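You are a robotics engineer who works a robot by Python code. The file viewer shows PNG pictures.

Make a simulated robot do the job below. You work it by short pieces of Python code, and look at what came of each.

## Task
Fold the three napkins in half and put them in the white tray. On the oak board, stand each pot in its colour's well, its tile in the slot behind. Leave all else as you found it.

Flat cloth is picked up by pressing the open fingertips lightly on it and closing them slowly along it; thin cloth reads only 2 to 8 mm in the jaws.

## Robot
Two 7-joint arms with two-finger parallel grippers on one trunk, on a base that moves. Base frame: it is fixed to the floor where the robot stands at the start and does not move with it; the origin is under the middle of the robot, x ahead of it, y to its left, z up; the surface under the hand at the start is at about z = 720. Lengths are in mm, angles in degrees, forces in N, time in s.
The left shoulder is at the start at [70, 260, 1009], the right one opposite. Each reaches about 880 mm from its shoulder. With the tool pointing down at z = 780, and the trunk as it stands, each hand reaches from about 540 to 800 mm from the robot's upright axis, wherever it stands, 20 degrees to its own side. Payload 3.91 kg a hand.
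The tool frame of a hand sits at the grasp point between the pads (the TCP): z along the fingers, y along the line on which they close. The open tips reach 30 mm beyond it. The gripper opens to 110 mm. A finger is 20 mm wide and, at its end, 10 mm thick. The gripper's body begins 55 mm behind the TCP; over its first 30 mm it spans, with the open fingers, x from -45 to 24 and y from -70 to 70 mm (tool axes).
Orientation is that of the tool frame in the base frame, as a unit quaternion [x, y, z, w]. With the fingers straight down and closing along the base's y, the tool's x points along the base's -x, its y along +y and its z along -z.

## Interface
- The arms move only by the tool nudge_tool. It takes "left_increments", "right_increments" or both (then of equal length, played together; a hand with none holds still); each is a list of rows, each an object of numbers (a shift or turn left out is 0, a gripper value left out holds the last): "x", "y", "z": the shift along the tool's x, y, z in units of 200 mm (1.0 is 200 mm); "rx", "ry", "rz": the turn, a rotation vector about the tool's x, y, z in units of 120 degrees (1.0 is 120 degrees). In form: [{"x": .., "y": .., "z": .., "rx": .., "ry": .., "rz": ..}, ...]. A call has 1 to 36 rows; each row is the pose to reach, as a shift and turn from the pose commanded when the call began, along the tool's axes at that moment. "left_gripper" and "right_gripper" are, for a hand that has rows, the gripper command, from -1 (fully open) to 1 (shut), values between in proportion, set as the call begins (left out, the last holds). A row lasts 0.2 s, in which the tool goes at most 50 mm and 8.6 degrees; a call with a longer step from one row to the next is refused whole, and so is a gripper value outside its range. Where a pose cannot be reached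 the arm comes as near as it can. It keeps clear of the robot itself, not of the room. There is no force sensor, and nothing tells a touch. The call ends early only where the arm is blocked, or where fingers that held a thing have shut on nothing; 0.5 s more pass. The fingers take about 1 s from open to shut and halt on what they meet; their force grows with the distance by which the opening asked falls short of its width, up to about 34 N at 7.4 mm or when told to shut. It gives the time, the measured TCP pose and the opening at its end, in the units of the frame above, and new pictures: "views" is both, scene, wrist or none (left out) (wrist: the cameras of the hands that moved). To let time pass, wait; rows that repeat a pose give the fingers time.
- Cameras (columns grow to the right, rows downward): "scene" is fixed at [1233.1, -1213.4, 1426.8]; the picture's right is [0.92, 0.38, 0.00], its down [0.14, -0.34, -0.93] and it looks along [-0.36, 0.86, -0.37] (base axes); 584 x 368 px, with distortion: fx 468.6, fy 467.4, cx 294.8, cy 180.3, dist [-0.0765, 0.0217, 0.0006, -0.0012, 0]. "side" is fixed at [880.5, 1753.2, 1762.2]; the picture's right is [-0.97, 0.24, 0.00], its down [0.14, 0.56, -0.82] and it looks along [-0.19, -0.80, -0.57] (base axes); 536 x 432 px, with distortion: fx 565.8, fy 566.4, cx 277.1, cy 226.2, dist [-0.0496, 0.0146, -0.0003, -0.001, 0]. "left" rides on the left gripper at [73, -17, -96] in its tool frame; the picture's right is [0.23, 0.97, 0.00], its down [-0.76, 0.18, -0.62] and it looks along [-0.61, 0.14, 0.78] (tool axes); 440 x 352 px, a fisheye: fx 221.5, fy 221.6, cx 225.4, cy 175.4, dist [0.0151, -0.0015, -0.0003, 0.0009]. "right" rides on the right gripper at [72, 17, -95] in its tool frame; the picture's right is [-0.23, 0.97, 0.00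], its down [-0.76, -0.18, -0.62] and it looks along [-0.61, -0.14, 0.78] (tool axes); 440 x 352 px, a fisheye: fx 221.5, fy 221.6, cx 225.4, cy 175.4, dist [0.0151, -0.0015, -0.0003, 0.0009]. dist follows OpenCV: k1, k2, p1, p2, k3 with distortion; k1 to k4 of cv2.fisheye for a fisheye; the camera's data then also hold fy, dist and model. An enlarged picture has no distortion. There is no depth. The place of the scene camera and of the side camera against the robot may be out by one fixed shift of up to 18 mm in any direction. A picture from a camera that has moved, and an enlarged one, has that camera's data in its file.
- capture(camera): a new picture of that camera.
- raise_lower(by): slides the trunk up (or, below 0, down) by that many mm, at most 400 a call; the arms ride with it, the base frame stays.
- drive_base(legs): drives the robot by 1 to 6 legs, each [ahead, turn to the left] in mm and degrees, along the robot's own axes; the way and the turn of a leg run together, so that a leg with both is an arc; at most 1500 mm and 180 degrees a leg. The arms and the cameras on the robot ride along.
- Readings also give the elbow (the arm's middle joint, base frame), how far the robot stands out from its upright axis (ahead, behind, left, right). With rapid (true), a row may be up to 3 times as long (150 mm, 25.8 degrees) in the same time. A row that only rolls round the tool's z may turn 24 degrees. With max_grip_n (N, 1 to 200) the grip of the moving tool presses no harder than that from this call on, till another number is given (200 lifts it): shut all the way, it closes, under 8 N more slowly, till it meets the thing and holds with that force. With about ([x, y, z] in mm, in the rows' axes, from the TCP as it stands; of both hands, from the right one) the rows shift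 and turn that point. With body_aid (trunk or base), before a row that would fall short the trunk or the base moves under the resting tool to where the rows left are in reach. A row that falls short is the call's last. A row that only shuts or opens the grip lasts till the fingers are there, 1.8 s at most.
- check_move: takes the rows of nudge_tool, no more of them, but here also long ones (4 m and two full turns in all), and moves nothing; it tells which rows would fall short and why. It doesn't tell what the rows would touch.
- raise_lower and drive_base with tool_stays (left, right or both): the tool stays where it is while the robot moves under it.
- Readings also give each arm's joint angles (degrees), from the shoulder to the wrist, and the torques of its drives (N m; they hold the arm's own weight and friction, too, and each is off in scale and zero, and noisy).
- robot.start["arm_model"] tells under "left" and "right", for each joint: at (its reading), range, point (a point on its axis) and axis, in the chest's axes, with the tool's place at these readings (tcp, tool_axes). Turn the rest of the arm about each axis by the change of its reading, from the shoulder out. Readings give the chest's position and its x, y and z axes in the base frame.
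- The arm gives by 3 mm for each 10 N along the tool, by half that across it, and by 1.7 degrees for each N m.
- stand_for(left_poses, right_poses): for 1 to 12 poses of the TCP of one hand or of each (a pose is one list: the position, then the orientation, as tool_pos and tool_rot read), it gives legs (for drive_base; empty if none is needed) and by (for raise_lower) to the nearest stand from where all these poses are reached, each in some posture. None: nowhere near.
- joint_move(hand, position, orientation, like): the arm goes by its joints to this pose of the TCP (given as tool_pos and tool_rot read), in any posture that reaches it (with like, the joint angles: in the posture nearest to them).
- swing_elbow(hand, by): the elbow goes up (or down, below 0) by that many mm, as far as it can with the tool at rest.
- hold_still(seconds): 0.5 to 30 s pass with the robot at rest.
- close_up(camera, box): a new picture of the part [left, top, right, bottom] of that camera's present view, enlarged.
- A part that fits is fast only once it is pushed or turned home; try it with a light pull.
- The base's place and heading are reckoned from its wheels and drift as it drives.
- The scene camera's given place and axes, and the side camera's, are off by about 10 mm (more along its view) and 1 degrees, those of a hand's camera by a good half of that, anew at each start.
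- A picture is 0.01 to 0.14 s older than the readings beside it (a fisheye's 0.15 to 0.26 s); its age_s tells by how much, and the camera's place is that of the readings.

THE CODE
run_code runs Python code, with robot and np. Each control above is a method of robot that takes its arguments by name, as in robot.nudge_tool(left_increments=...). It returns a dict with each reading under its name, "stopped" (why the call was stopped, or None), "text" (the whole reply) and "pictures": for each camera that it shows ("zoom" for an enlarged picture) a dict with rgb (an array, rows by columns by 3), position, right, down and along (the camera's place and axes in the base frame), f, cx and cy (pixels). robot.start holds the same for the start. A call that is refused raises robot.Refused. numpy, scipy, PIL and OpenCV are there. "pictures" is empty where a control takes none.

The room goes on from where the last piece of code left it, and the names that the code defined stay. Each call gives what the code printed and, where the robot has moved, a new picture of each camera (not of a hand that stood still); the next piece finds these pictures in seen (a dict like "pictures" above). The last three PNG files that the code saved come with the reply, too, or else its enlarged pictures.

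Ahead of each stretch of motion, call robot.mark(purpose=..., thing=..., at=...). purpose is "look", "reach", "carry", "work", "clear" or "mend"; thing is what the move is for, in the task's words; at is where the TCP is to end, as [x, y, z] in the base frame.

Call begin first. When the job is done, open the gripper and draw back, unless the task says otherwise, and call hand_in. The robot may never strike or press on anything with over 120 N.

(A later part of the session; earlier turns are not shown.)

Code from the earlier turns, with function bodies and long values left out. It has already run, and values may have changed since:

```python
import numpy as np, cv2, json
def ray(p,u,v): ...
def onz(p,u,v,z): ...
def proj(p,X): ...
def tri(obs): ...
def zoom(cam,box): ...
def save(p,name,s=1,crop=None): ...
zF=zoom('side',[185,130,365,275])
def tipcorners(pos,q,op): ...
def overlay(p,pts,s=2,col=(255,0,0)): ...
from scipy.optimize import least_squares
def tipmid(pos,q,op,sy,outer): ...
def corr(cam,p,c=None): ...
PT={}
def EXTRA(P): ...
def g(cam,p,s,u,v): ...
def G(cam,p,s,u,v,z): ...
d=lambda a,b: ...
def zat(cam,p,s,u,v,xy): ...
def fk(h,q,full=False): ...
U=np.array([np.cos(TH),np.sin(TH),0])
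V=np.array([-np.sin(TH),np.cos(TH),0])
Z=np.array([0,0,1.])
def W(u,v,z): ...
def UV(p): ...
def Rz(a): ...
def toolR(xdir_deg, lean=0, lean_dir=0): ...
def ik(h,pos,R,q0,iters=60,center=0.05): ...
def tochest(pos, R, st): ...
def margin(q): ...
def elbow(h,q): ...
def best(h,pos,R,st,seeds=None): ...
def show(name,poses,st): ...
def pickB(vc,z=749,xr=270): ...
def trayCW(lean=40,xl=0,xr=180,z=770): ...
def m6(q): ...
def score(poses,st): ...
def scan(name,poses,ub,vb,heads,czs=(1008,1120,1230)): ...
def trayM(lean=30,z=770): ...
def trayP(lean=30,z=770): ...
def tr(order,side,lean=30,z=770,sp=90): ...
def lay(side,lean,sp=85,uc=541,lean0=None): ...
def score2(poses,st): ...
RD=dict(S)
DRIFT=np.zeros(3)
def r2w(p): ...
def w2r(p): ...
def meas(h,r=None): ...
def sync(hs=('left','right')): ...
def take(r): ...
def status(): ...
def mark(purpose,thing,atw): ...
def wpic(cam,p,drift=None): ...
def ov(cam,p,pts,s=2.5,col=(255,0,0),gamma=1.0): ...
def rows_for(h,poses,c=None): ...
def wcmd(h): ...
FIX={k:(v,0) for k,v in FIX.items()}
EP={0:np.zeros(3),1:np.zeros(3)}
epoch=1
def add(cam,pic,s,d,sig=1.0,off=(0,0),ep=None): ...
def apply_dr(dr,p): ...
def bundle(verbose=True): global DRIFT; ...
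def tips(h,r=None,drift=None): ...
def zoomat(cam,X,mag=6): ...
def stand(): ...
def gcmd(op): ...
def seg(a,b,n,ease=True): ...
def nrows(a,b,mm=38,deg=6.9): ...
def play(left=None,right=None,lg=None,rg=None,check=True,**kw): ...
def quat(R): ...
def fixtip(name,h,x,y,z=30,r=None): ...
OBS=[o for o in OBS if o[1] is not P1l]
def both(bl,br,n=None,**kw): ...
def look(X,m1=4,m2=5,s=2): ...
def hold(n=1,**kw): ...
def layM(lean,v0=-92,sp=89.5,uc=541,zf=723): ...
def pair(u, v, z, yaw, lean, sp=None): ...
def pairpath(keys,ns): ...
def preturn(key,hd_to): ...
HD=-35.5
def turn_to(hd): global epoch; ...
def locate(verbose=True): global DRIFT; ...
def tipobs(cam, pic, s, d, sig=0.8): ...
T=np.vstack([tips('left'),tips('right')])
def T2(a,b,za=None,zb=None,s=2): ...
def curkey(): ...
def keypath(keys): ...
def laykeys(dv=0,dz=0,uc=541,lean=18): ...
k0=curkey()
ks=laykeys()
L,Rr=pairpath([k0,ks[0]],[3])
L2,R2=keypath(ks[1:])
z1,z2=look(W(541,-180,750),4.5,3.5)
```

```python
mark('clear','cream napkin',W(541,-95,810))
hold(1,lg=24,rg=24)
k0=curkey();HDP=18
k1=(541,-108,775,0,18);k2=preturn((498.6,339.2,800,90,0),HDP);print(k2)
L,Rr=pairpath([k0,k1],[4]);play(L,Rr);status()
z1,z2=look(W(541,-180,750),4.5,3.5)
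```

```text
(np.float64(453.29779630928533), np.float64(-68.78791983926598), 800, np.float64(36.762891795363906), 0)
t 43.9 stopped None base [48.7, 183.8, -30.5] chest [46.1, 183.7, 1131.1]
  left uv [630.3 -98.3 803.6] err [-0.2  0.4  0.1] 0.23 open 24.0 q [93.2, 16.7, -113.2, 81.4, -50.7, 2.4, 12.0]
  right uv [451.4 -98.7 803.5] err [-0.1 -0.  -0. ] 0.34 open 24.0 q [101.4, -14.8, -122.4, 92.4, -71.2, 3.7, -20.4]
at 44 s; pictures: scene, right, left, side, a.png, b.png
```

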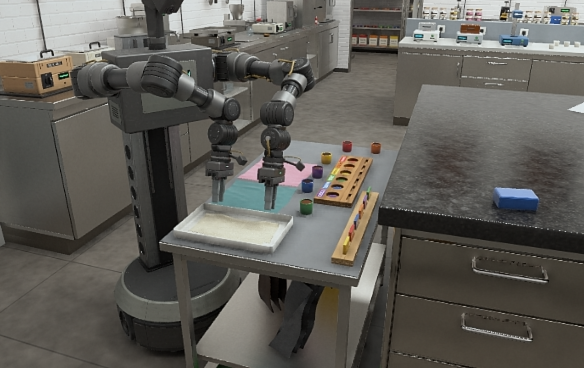

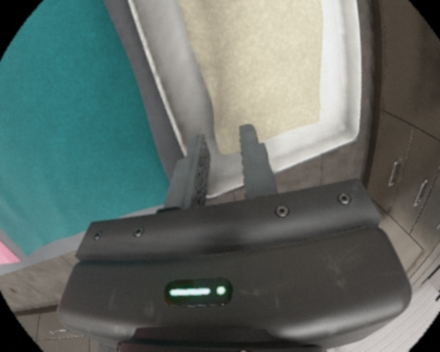

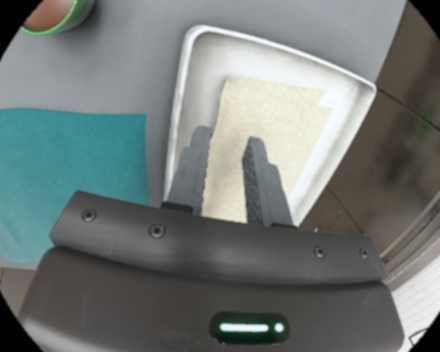

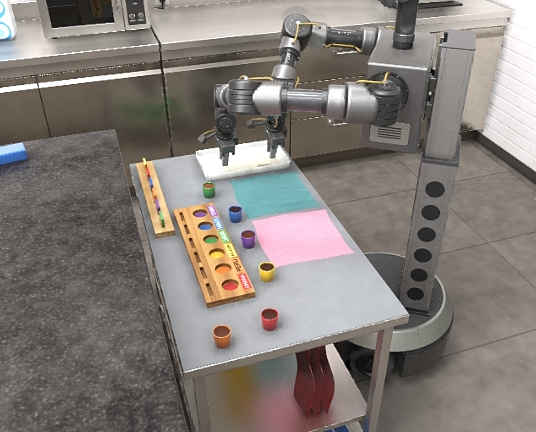

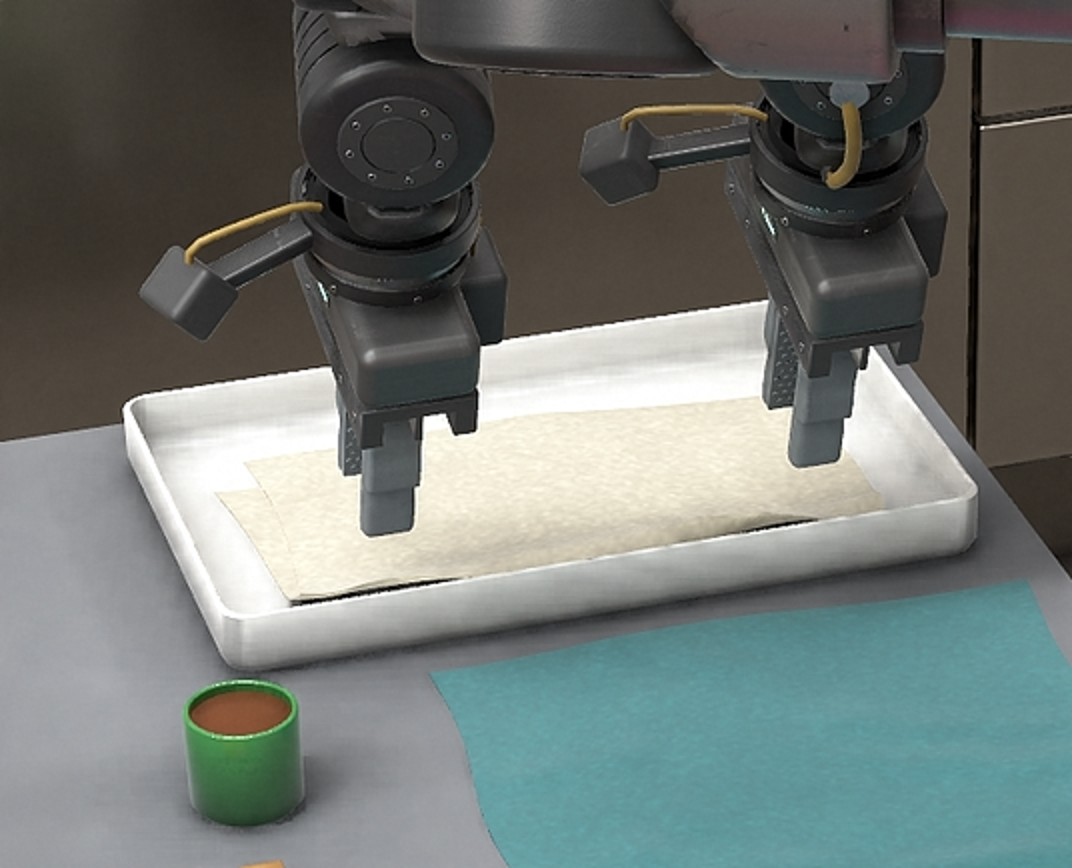

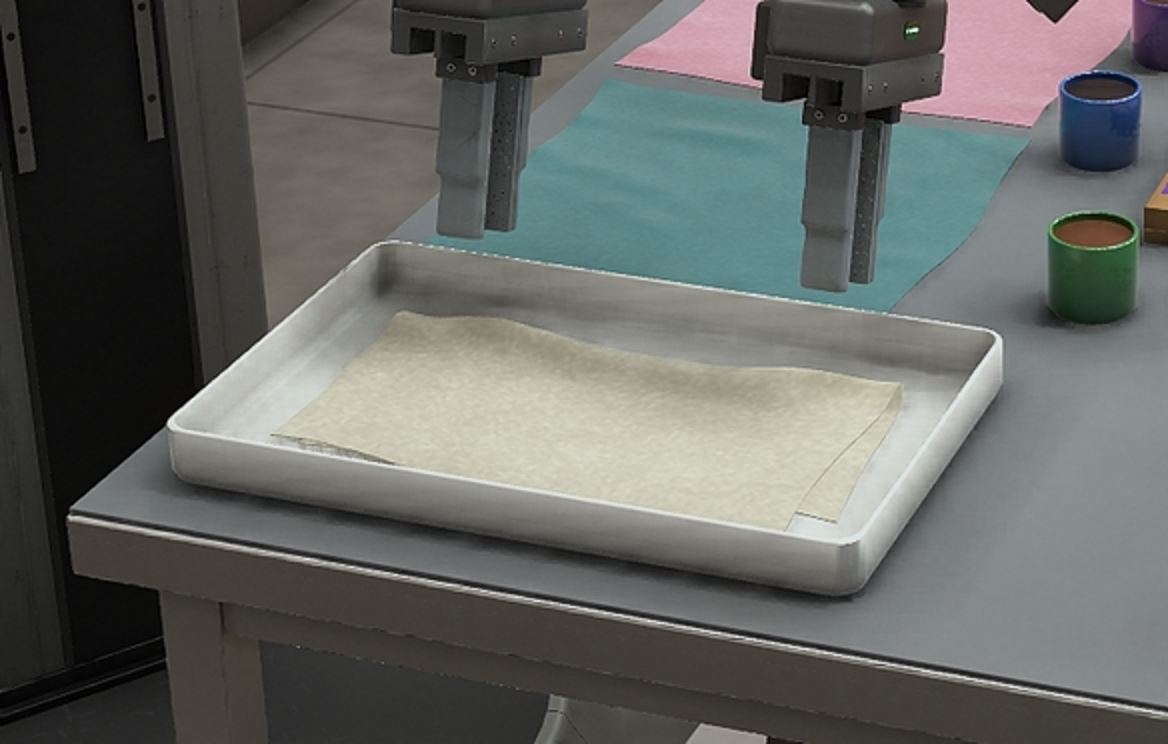

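```python
print('top far',UV(G('side',z1,2,245,463,726)),'bottom far',UV(G('side',z1,2,215,492,724)),'top near',UV(G('scene',z2,2,272,435,727)),'fold',T2((292,600),(903,383)))
a=zoomat('side',W(499,606,750),4);b=zoomat('scene',W(499,606,750),5)
for nm,cam,p,u0,u1 in(('FL','side',a,(328,839),(358,827)),('NL','side',a,(1042,665),(987,686)),('FR','side',a,(68,357),(110,347)),('NR','scene',b,(240,494),(274,496)),('FR','scene',b,(784,559),(749,555)),('FL','scene',b,(922,386),(897,384))):
    print(nm,UV(G(cam,p,2,*u0,721)),UV(G(cam,p,2,*u1,721)))
# top views of the remaining napkins
def topview(cam,p,u0,u1,v0,v1,z,res=0.5):
    us=np.arange(u1,u0,-res);vs=np.arange(v1,v0,-res)
    vv,uu=np.meshgrid(vs,us);X=uu[...,None]*U+vv[...,None]*V+z*Z
    uv=proj(wpic(cam,p),X.reshape(-1,3)).reshape(uu.shape+(2,)).astype(np.float32)
    return cv2.remap(p['rgb'],uv[...,0],uv[...,1],cv2.INTER_CUBIC)
im=topview('side',zF,350,700,-90,500,721,0.5)
for u in(374,499,624): cv2.line(im,(0,int((700-u)*2)),(im.shape[1],int((700-u)*2)),(255,0,0),1)
save(im,'a.png')
print([UV(PT[n+k]) for n in 'pt' for k in ('NL','NR','FL','FR')])
```

```text
top far [ 654.8 -241.3  726. ] bottom far [ 671.9 -223.9  724. ] top near [ 409.6 -234.   727. ] fold (array([ 663.3, -112.8,  731.7]), 2.1)
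FL [624.6 730.  721. ] [613.7 728.2 721. ]
NL [374.  732.3 721. ] [395.8 735.3 721. ]
FR [625.6 480.4 721. ] [609.5 479.9 721. ]
NR [373.1 484.7 721. ] [388.5 486.9 721. ]
FR [625.6 479.1 721. ] [610.  479.2 721. ]
FL [626.2 725.7 721. ] [614.1 725.  721. ]
[array([378.2, 469.7, 720.3]), array([369.3, 221.6, 720.3]), array([629. , 457.6, 721.2]), array([620. , 209.7, 720.9]), array([374.5, 198.8, 720.5]), array([372.6, -50. , 719.9]), array([625.3, 192.4, 719.9]), array([623.1, -53.8, 720.9])]
at 44 s; pictures: a.png
```

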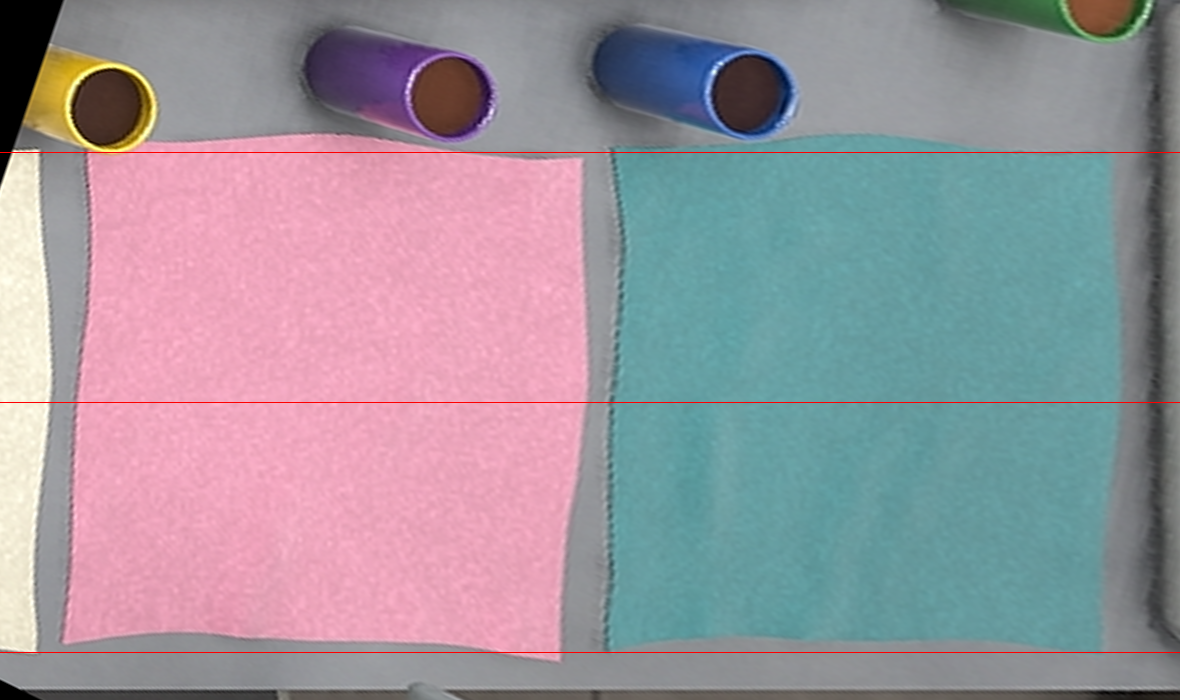

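```python
KP=(500.6,339.5,718.3,87.5,0)
k0=curkey();k2=preturn((KP[0],KP[1],785,KP[3],0),HDP)
mark('reach','pink napkin',W(KP[0],KP[1],748))
L,Rr=pairpath([k0,k2],[7]);play(L,Rr,44,44)
turn_to(HDP);status()
T=np.vstack([tips('left'),tips('right')])
z1=zoomat('side',T.mean(0),4);z2=zoomat('scene',T.mean(0),5)
save(ov('side',z1,T,2),'a.png');save(ov('scene',z2,T,2),'b.png')
```

```text
t 48.9 stopped None base [43.6, 180.2, 23.8] chest [46.2, 183.5, 1129.2]
  left uv [499.5 438.4 815.2] err [0. 0. 0.] 0.0 open 44.0 q [97.2, 12.9, -111.8, 101.5, -69.1, 2.8, 67.3]
  right uv [495.3 259.1 815.1] err [0. 0. 0.] 0.0 open 44.0 q [104.2, 4.7, -121.0, 112.9, -57.3, 2.2, -54.5]
at 49 s; pictures: scene, right, left, side, a.png, b.png
```

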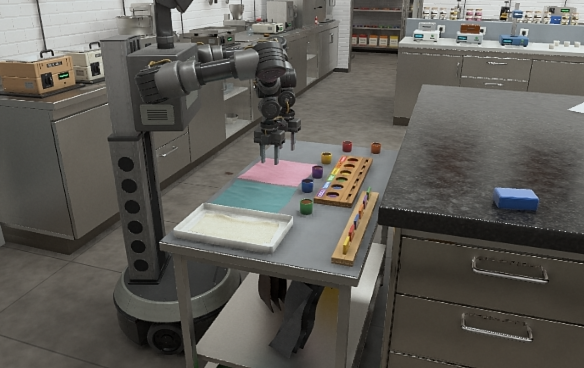

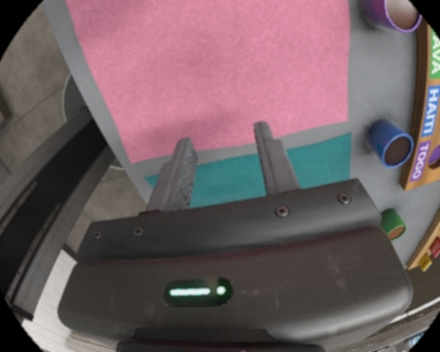

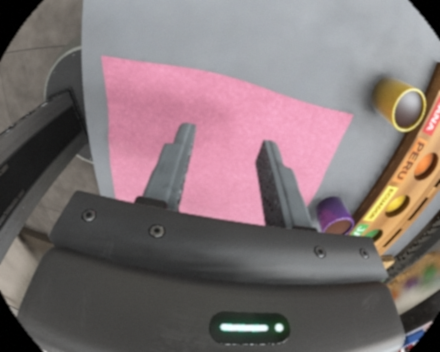

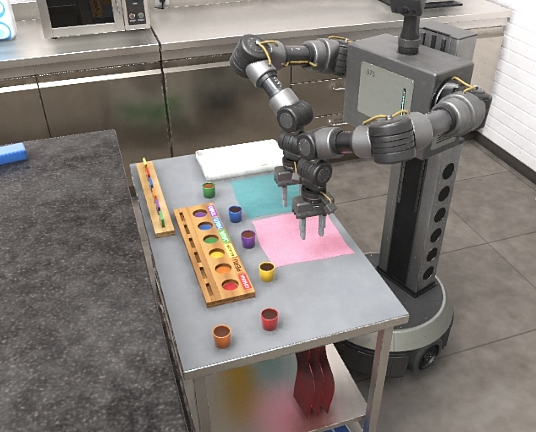

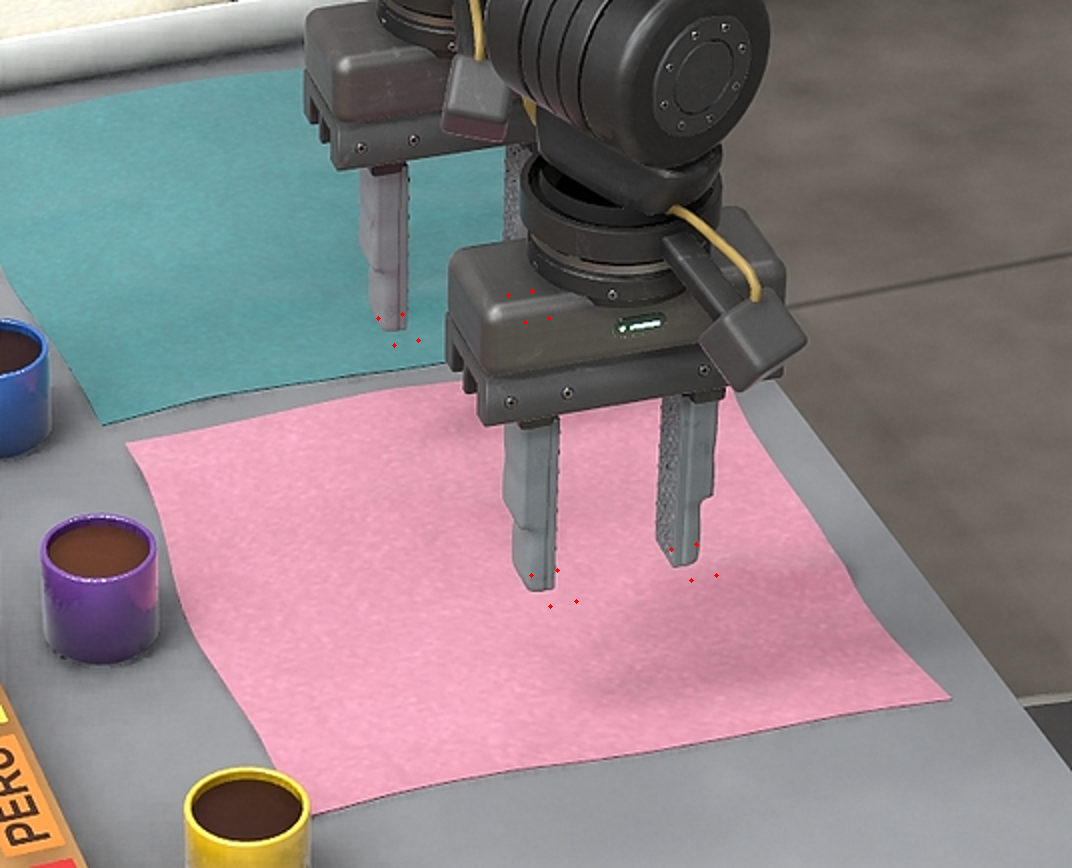

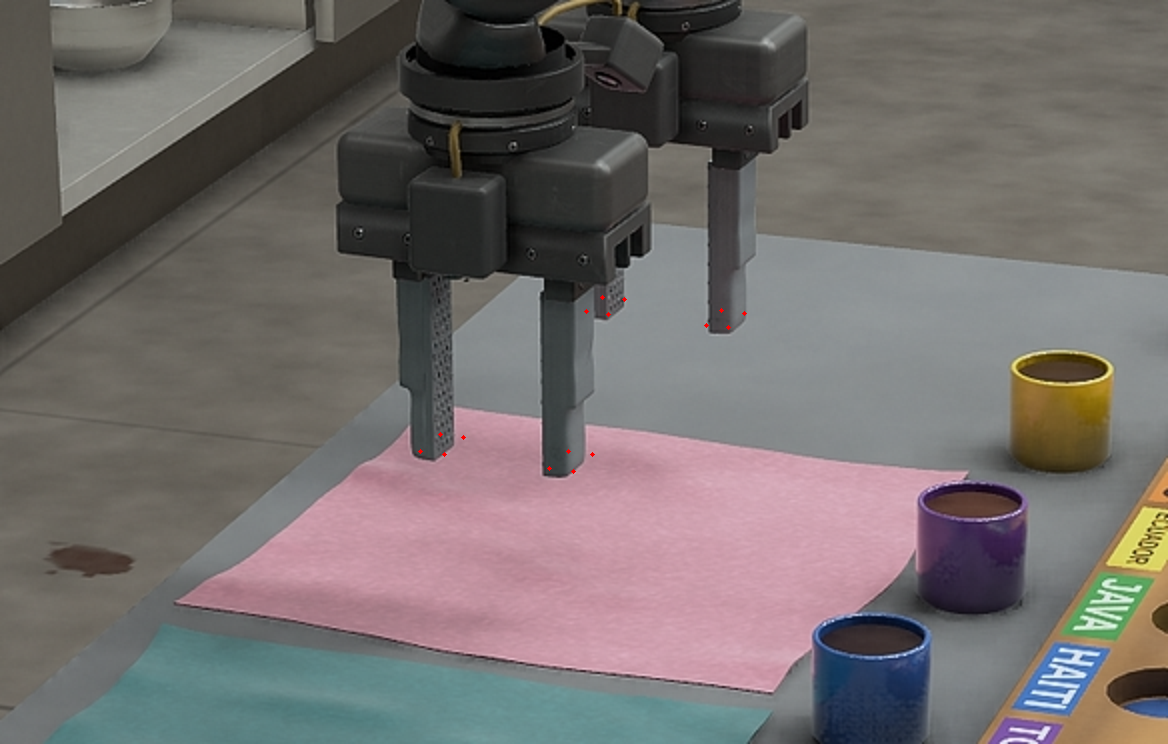

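```python
def tipobs2(cam,pic,s,d,sig=0.8):
    # d: {(hand,sy,sx): (u,v)} middle of a finger's short bottom edge
    for (h,sy,sx),uv in d.items():
        nm=f'{h}_{epoch}_{len(FIX)}';fixtip(nm,h,9.3*sx,sy*(RD[h+'_opening']/2+5.3),30);add(cam,pic,s,{nm:uv},sig)
tipobs2('side',z1,2,{('left',1,1):(543,590),('left',-1,1):(684,567),('right',1,1):(395,331)})
tipobs2('scene',z2,2,{('right',-1,-1):(425,459),('right',1,-1):(555,476),('left',1,-1):(720,333)})
locate();status()
def turn_to(hd):
    global epoch,DRIFT
    a=hd-stand()[2];c0=r2w(RD['chest position']);h0=RD['robot x, y, heading'][2]
    r=take(robot.drive_base(legs=[[0,float(a)]]));sync()
    th=DRIFT[2]-0.0212*(RD['robot x, y, heading'][2]-h0)
    d_=c0-Rz(th)@np.array(RD['chest position'])
    epoch+=1;EP[epoch]=np.array([d_[0],d_[1],th]);DRIFT=EP[epoch].copy()
    return r
SP=90
k0=curkey();L,Rr=pairpath([k0,(KP[0],KP[1],732,KP[3],0),KP],[3,2]);play(L,Rr);status()
mark('work','pink napkin',W(KP[0],KP[1],749))
for op in (31,18,0):
    hold(1,lg=op,rg=op);print(RD['t'],RD['left_opening'],RD['right_opening'])
status()
z1,z2=look(W(499,339,750))
```

```text
drift [3.36, 2.42, -0.43] res [-0.6  0.6  0.5 -0.7  0.5 -0.5  0.3 -0.2  0.3  0.2 -0.1  0.  -0.2 -0. ] stand [  68.2  180.    18.1 1129.2]
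t 48.9 stopped None base [43.6, 180.2, 23.8] chest [46.2, 183.5, 1129.2]
  left uv [503.4 430.1 815.2] err [0. 0. 0.] 0.0 open 44.0 q [97.2, 12.9, -111.8, 101.5, -69.1, 2.8, 67.3]
  right uv [495.8 250.8 815.1] err [0. 0. 0.] 0.0 open 44.0 q [104.2, 4.7, -121.0, 112.9, -57.3, 2.2, -54.5]
t 50.2 stopped None base [43.6, 180.2, 23.8] chest [44.9, 183.5, 1129.6]
  left uv [503.9 429.7 751.2] err [-0.7  0.2  2.9] 0.27 open 44.0 q [89.9, 11.6, -114.7, 96.0, -65.6, -2.8, 63.4]
  right uv [496.6 249.8 751.2] err [-0.1  0.2  2.9] 0.11 open 44.0 q [96.1, 3.4, -124.9, 107.4, -55.2, -4.0, -58.5]
STOPPED stopped in row 1 (left hand): the held thing left the tool; the commanded pose is now the measured one
Traceback (most recent call last):
  File "code39", line 21, in <module>
    hold(1,lg=op,rg=op);print(RD['t'],RD['left_opening'],RD['right_opening'])
    ~~~~^^^^^^^^^^^^^^^
  File "code28", line 2, in hold
    def hold(n=1,**kw): return play([wcmd('left')]*n,[wcmd('right')]*n,check=False,**kw)
                               ~~~~^^^^^^^^^^^^^^^^^^^^^^^^^^^^^^^^^^^^^^^^^^^^^^^^^^^^^
  File "code23", line 28, in play
    print('STOPPED',r['stopped']);sync(tuple(ps));raise RuntimeError(r['text'])
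                                                  ^^^^^^^^^^^^^^^^^^^^^^^^^^^^^
RuntimeError: t: 51.7
left_tool_pos: [454.9, 475.6, 751.2]
left_tool_rot: [0.686, 0.727, 0.002, -0.002]
left_opening: 29.9
left_joint angles: [90.0, 11.4, -114.6, 95.9, -65.8, -2.6, 63.4]
left_joint torques: [19.48, -0.03, 6.11, -0.4, 0.13, -0.23, -0.06]
left_elbow: [330.0, 646.0, 1116.0]
right_tool_pos: [464.8, 296.6, 751.3]
right_tool_rot: [0.686, 0.727, 0.001, -0.001]
right_opening: 29.9
right_joint angles: [96.2, 3.5, -124.7, 107.6, -55.2, -4.0, -58.4]
right_joint torques: [18.95, 1.13, 4.77, 0.21, -0.09, -0.4, 0.08]
right_elbow: [561.0, 130.0, 1152.0]
left joints allow a turn about the tool's z of: [240.0, -110.0]
right joints allow a turn about the tool's z of: [230.0, -120.0]
trunk travel left (down, up): [-639.0, 301.0]
robot x, y, heading: [43.6, 180.2, 23.8]
stands out: [550.0, 280.0, 380.0, 330.0]
chest position: [45.4, 183.5, 1129.0]
chest axes: [[0.9144, 0.4047, 0.0005], [-0.4047, 0.9144, 0.0], [-0.0004, -0.0002, 1.0]]
stopped in row 1 (left hand): the held thing left the tool; the commanded pose is now the measured one
at 52 s; pictures: scene, right, left, side
```

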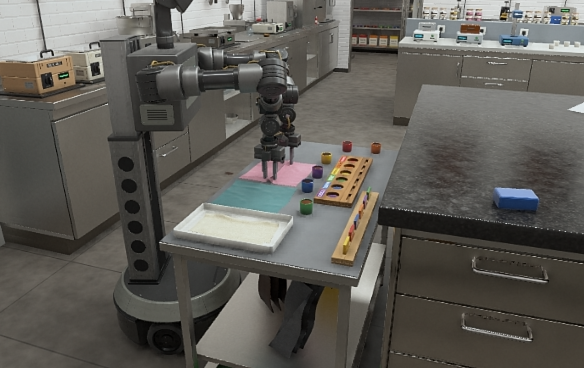

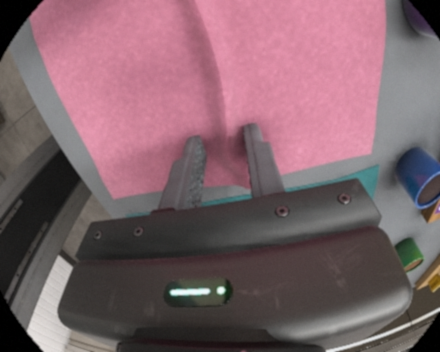

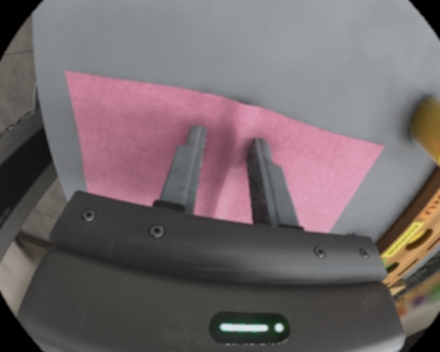

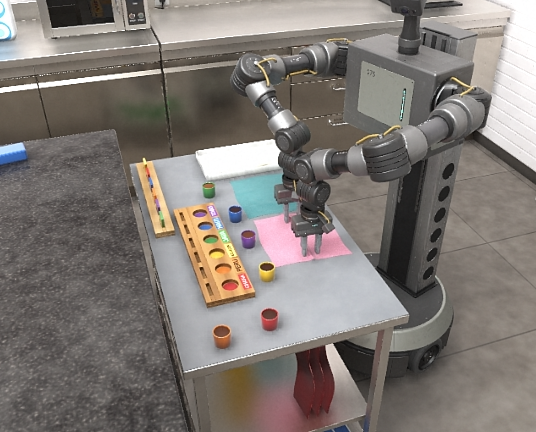

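```python
l,r_=pair(*KP)
play([l],[r_],18,18,check=False);status();print(RD['left_joint torques'],RD['right_joint torques'])
z1,z2=look(W(499,339,750))
```

```text
t 52.6 stopped None base [43.6, 180.2, 23.8] chest [44.3, 183.1, 1129.3]
  left uv [504.2 429.1 751.1] err [-0.3 -0.4  2.8] 0.26 open 18.7 q [89.8, 11.5, -114.6, 95.7, -65.6, -2.6, 63.1]
  right uv [495.8 249.9 751.2] err [-0.9  0.2  2.9] 0.27 open 18.7 q [96.0, 3.5, -124.8, 107.5, -55.2, -4.1, -58.6]
[18.51, -0.77, 5.12, -0.12, 0.23, -0.33, 0.0] [16.94, 2.23, 3.71, -0.06, -0.11, -0.34, 0.13]
at 53 s; pictures: scene, right, left, side, a.png, b.png
```

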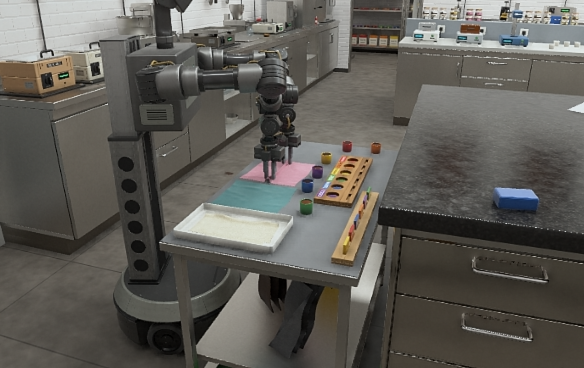

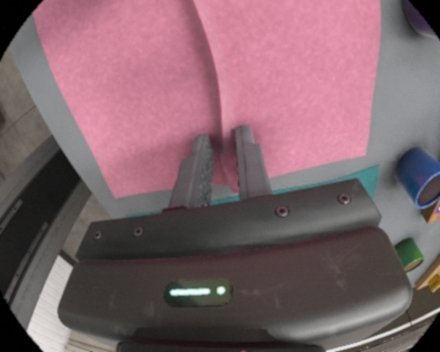

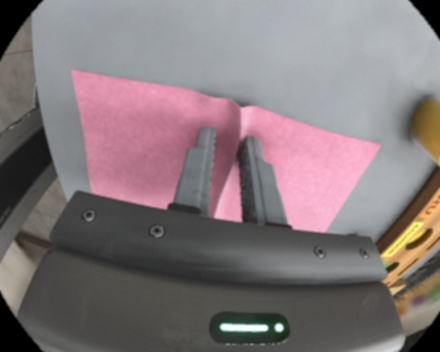

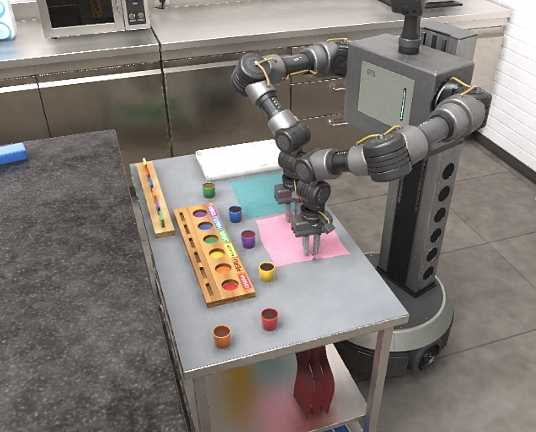

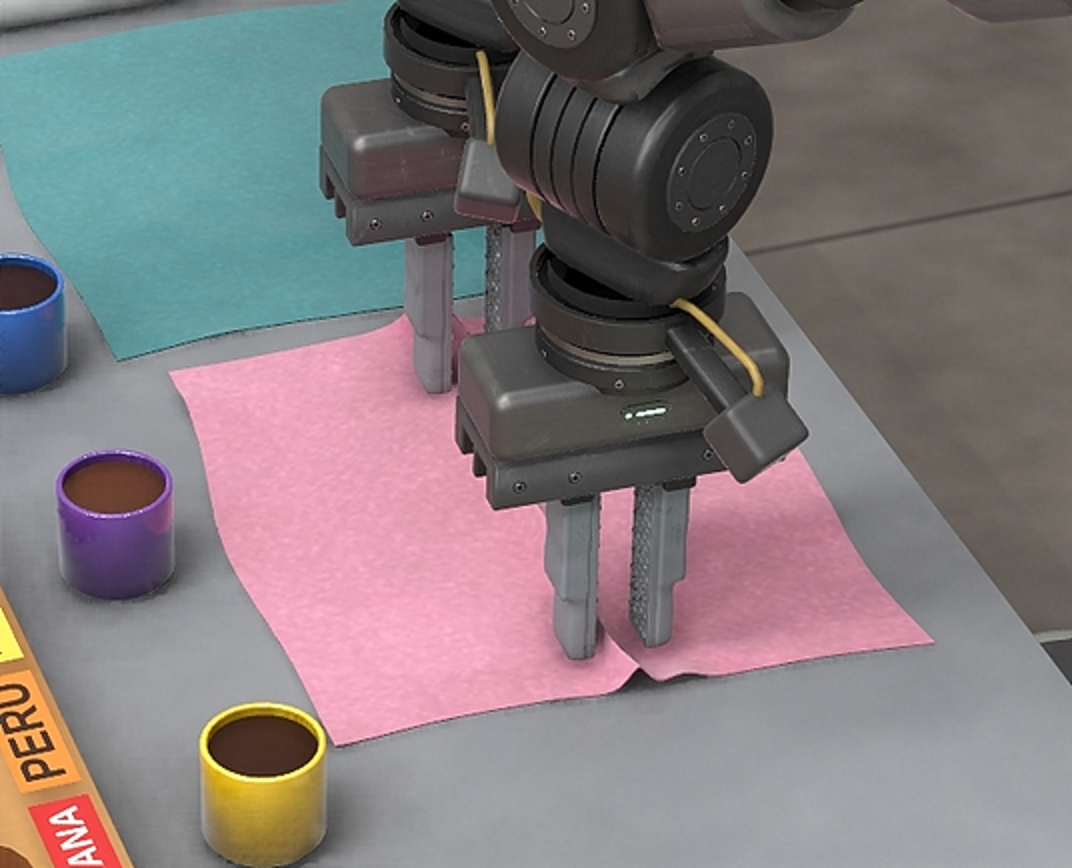

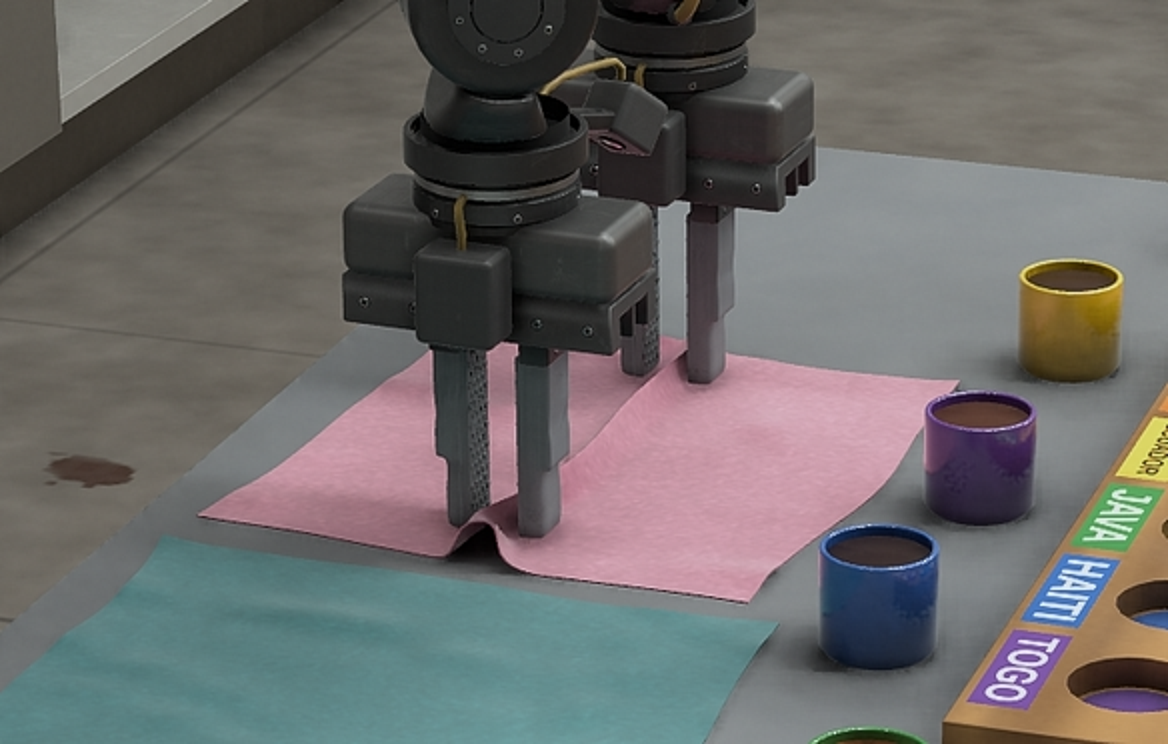

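```python
hold(1,lg=0,rg=0);status()
z1,z2=look(W(499,339,750))
```

```text
t 57.8 stopped None base [43.6, 180.2, 23.8] chest [44.6, 183.1, 1129.2]
  left uv [505.6 429.  751.1] err [ 1.1 -0.3  2.8] 0.26 open 2.2 q [89.8, 11.7, -114.5, 95.6, -65.4, -2.6, 62.8]
  right uv [496.1 249.9 751.2] err [-0.6  0.2  2.9] 0.42 open 2.4 q [96.1, 3.6, -124.7, 107.6, -55.1, -4.2, -58.7]
at 58 s; pictures: scene, right, left, side, a.png, b.png
```

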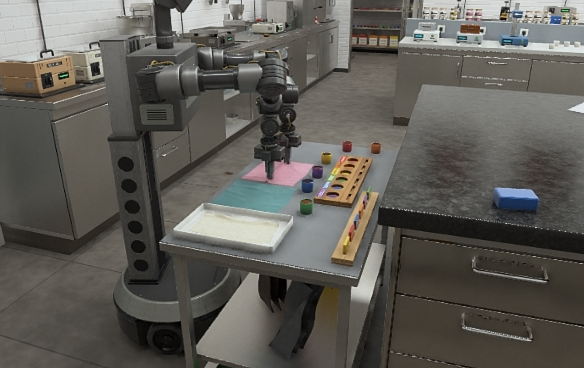

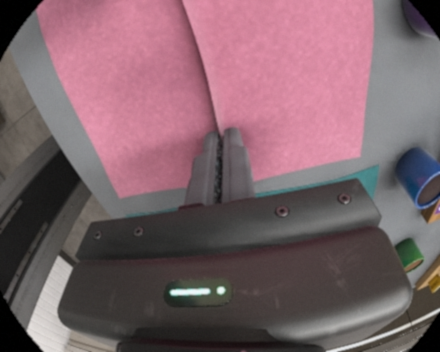

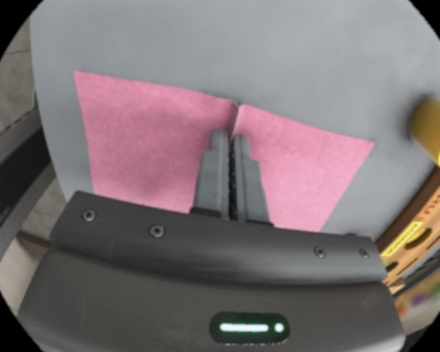

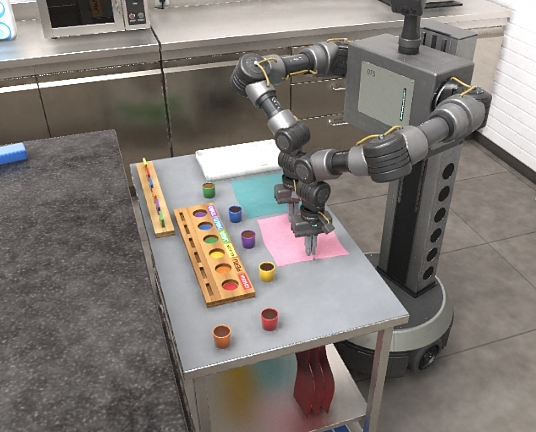

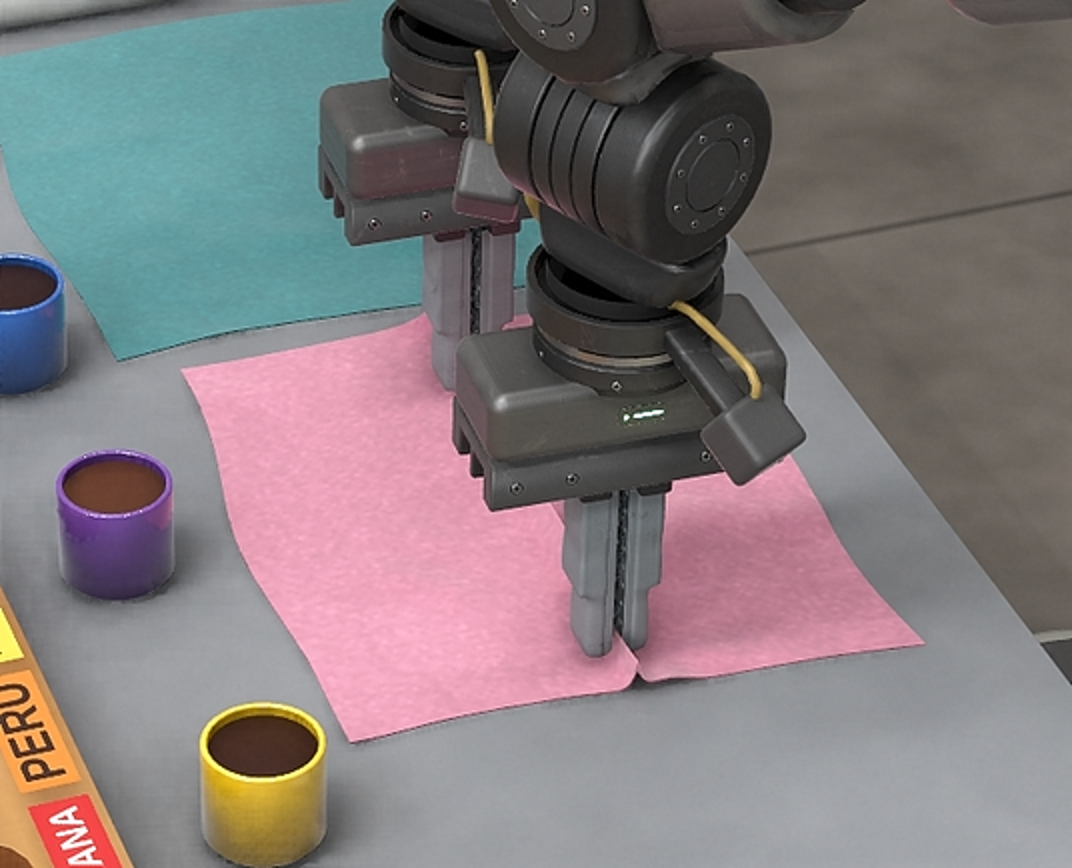

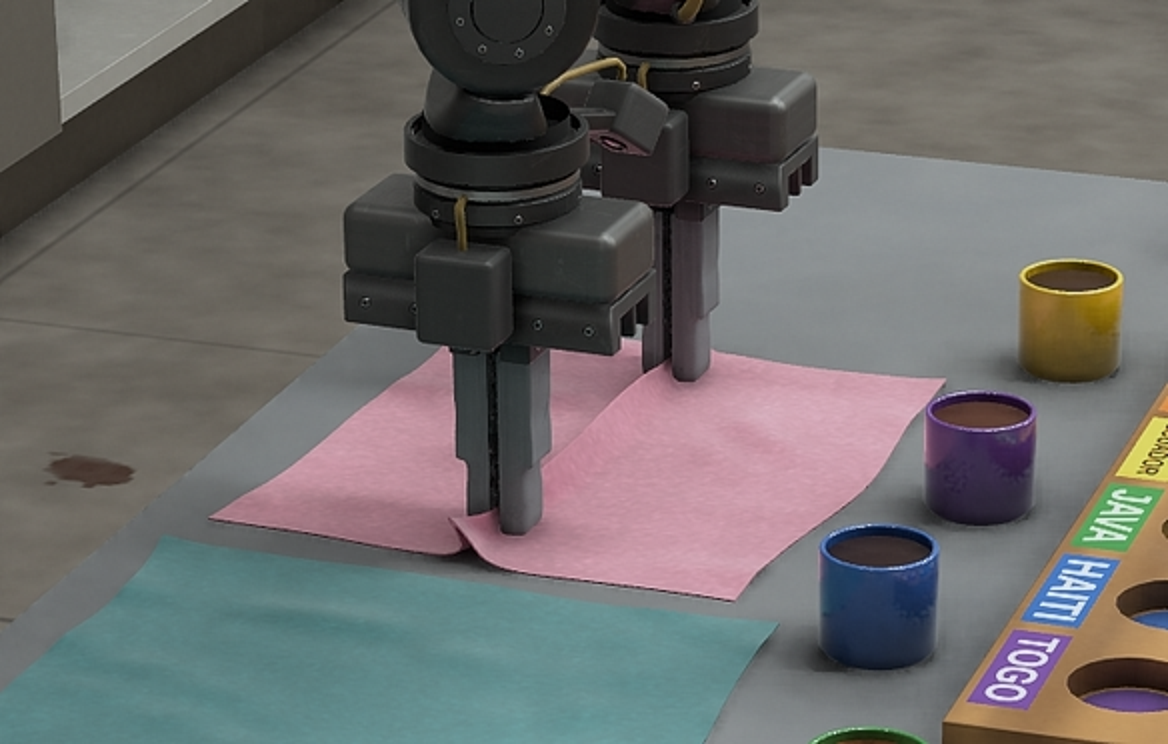

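```python
for nm,cam,p,uv in(('FL','side',z1,(350,742)),('NL','side',z1,(925,644)),('FR','side',z1,(181,369)),('NR','scene',z2,(208,519))): print(nm,UV(G(cam,p,2,*uv,721)))
SP=89.7
k0=(KP[0],KP[1],718.3,KP[3],0);k1=(KP[0],KP[1],885,KP[3],0);k2=preturn((541,-243,915,0,18),HD)
mark('work','pink napkin',W(KP[0],KP[1],915))
L,Rr=pairpath([k0,k1],[10]);play(L,Rr)
print(RD['left_opening'],RD['right_opening'])
z1,z2=look(W(499,339,830))
assert min(RD['left_opening'],RD['right_opening'])>1.2
mark('carry','pink napkin',W(541,-103,766))
L,Rr=pairpath([k1,k2],[10]);play(L,Rr)
turn_to(HD);status();print(stand())
```

```text
FL [615.9 455.4 721. ]
NL [395.5 469.5 721. ]
FR [603.5 208.2 721. ]
NR [382.9 219.3 721. ]
2.2 2.2
t 65.6 stopped None base [44.4, 185.5, -30.1] chest [46.6, 184.3, 1130.0]
  left uv [ 634.8 -227.2  943.2] err [0. 0. 0.] 0.0 open 2.2 q [106.1, -7.6, -124.0, 46.7, -51.7, 34.0, 12.7]
  right uv [ 455.5 -230.   942.5] err [0. 0. 0.] 0.0 open 2.2 q [117.5, 1.9, -121.3, 94.9, -73.0, 14.2, -38.0]
(np.float64(68.18976176496051), np.float64(180.15234702267276), np.float64(-35.00433593863243), np.float64(1129.9999999999998))
at 66 s; pictures: scene, right, left, side, a.png, b.png
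```

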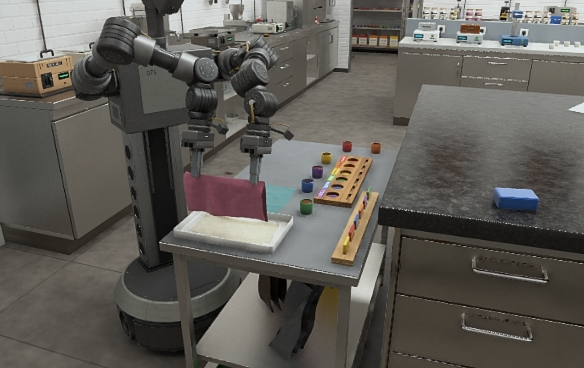

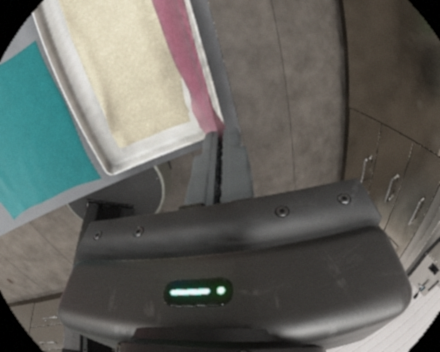

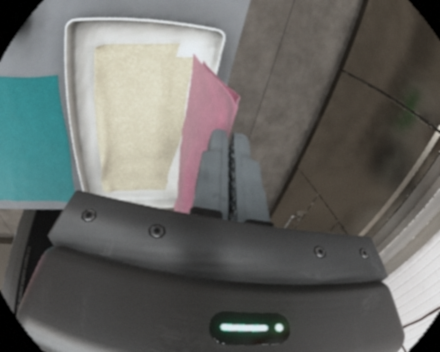

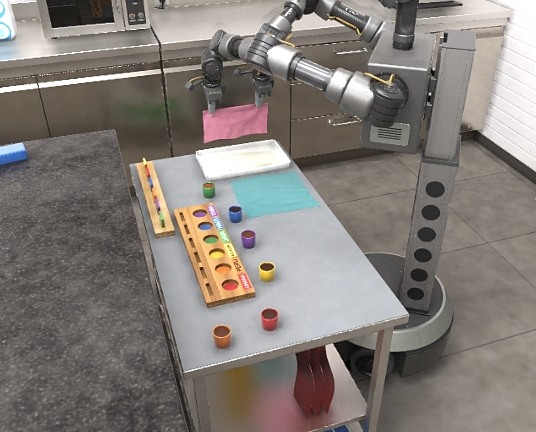

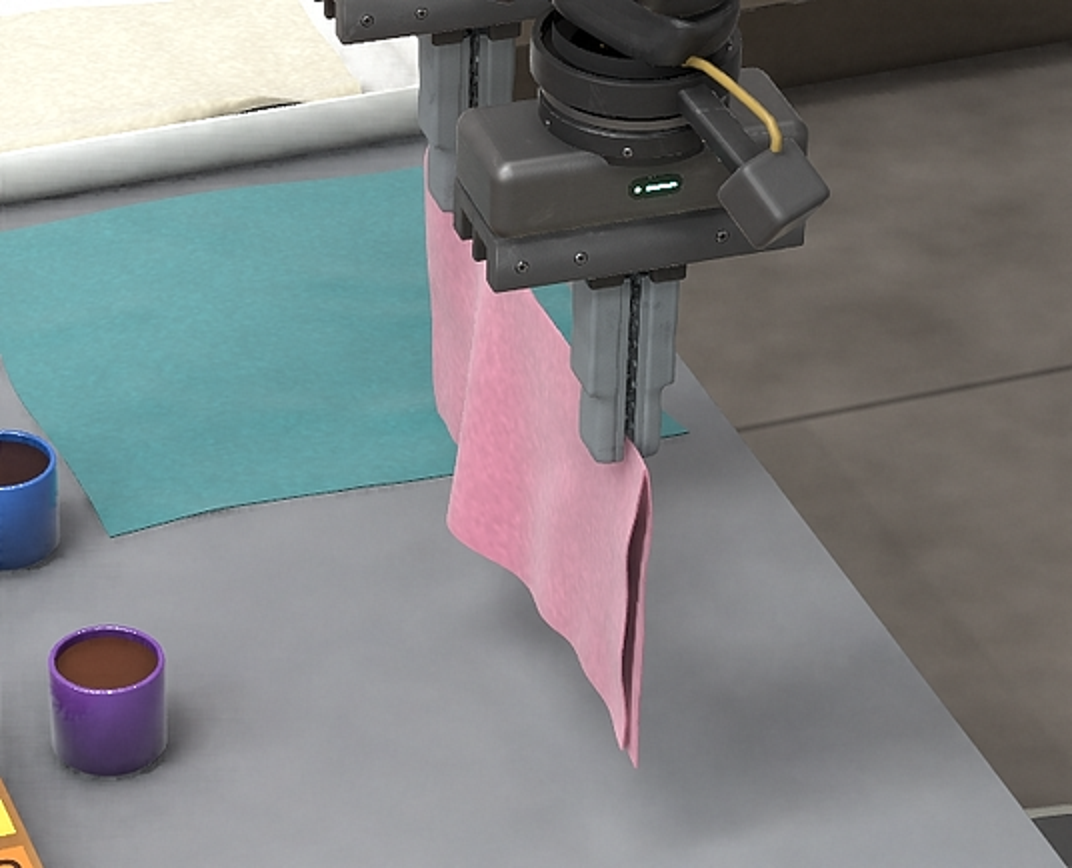

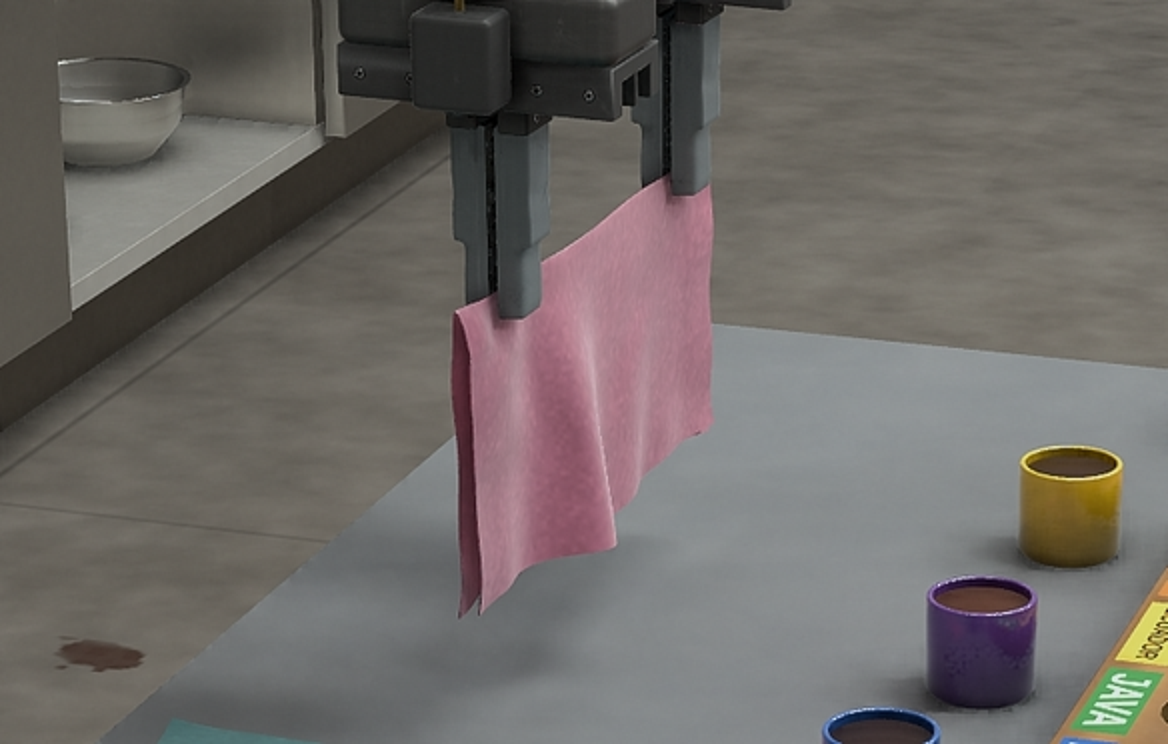

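```python
z1=zoomat('side',W(541,-250,830),4.5);z2=zoomat('scene',W(541,-250,830),3.5)
T=np.vstack([tips('left'),tips('right')])
save(ov('side',z1,T,2),'a.png');save(ov('scene',z2,T,2),'b.png')
```

```text
at 68 s; pictures: a.png, b.png
```

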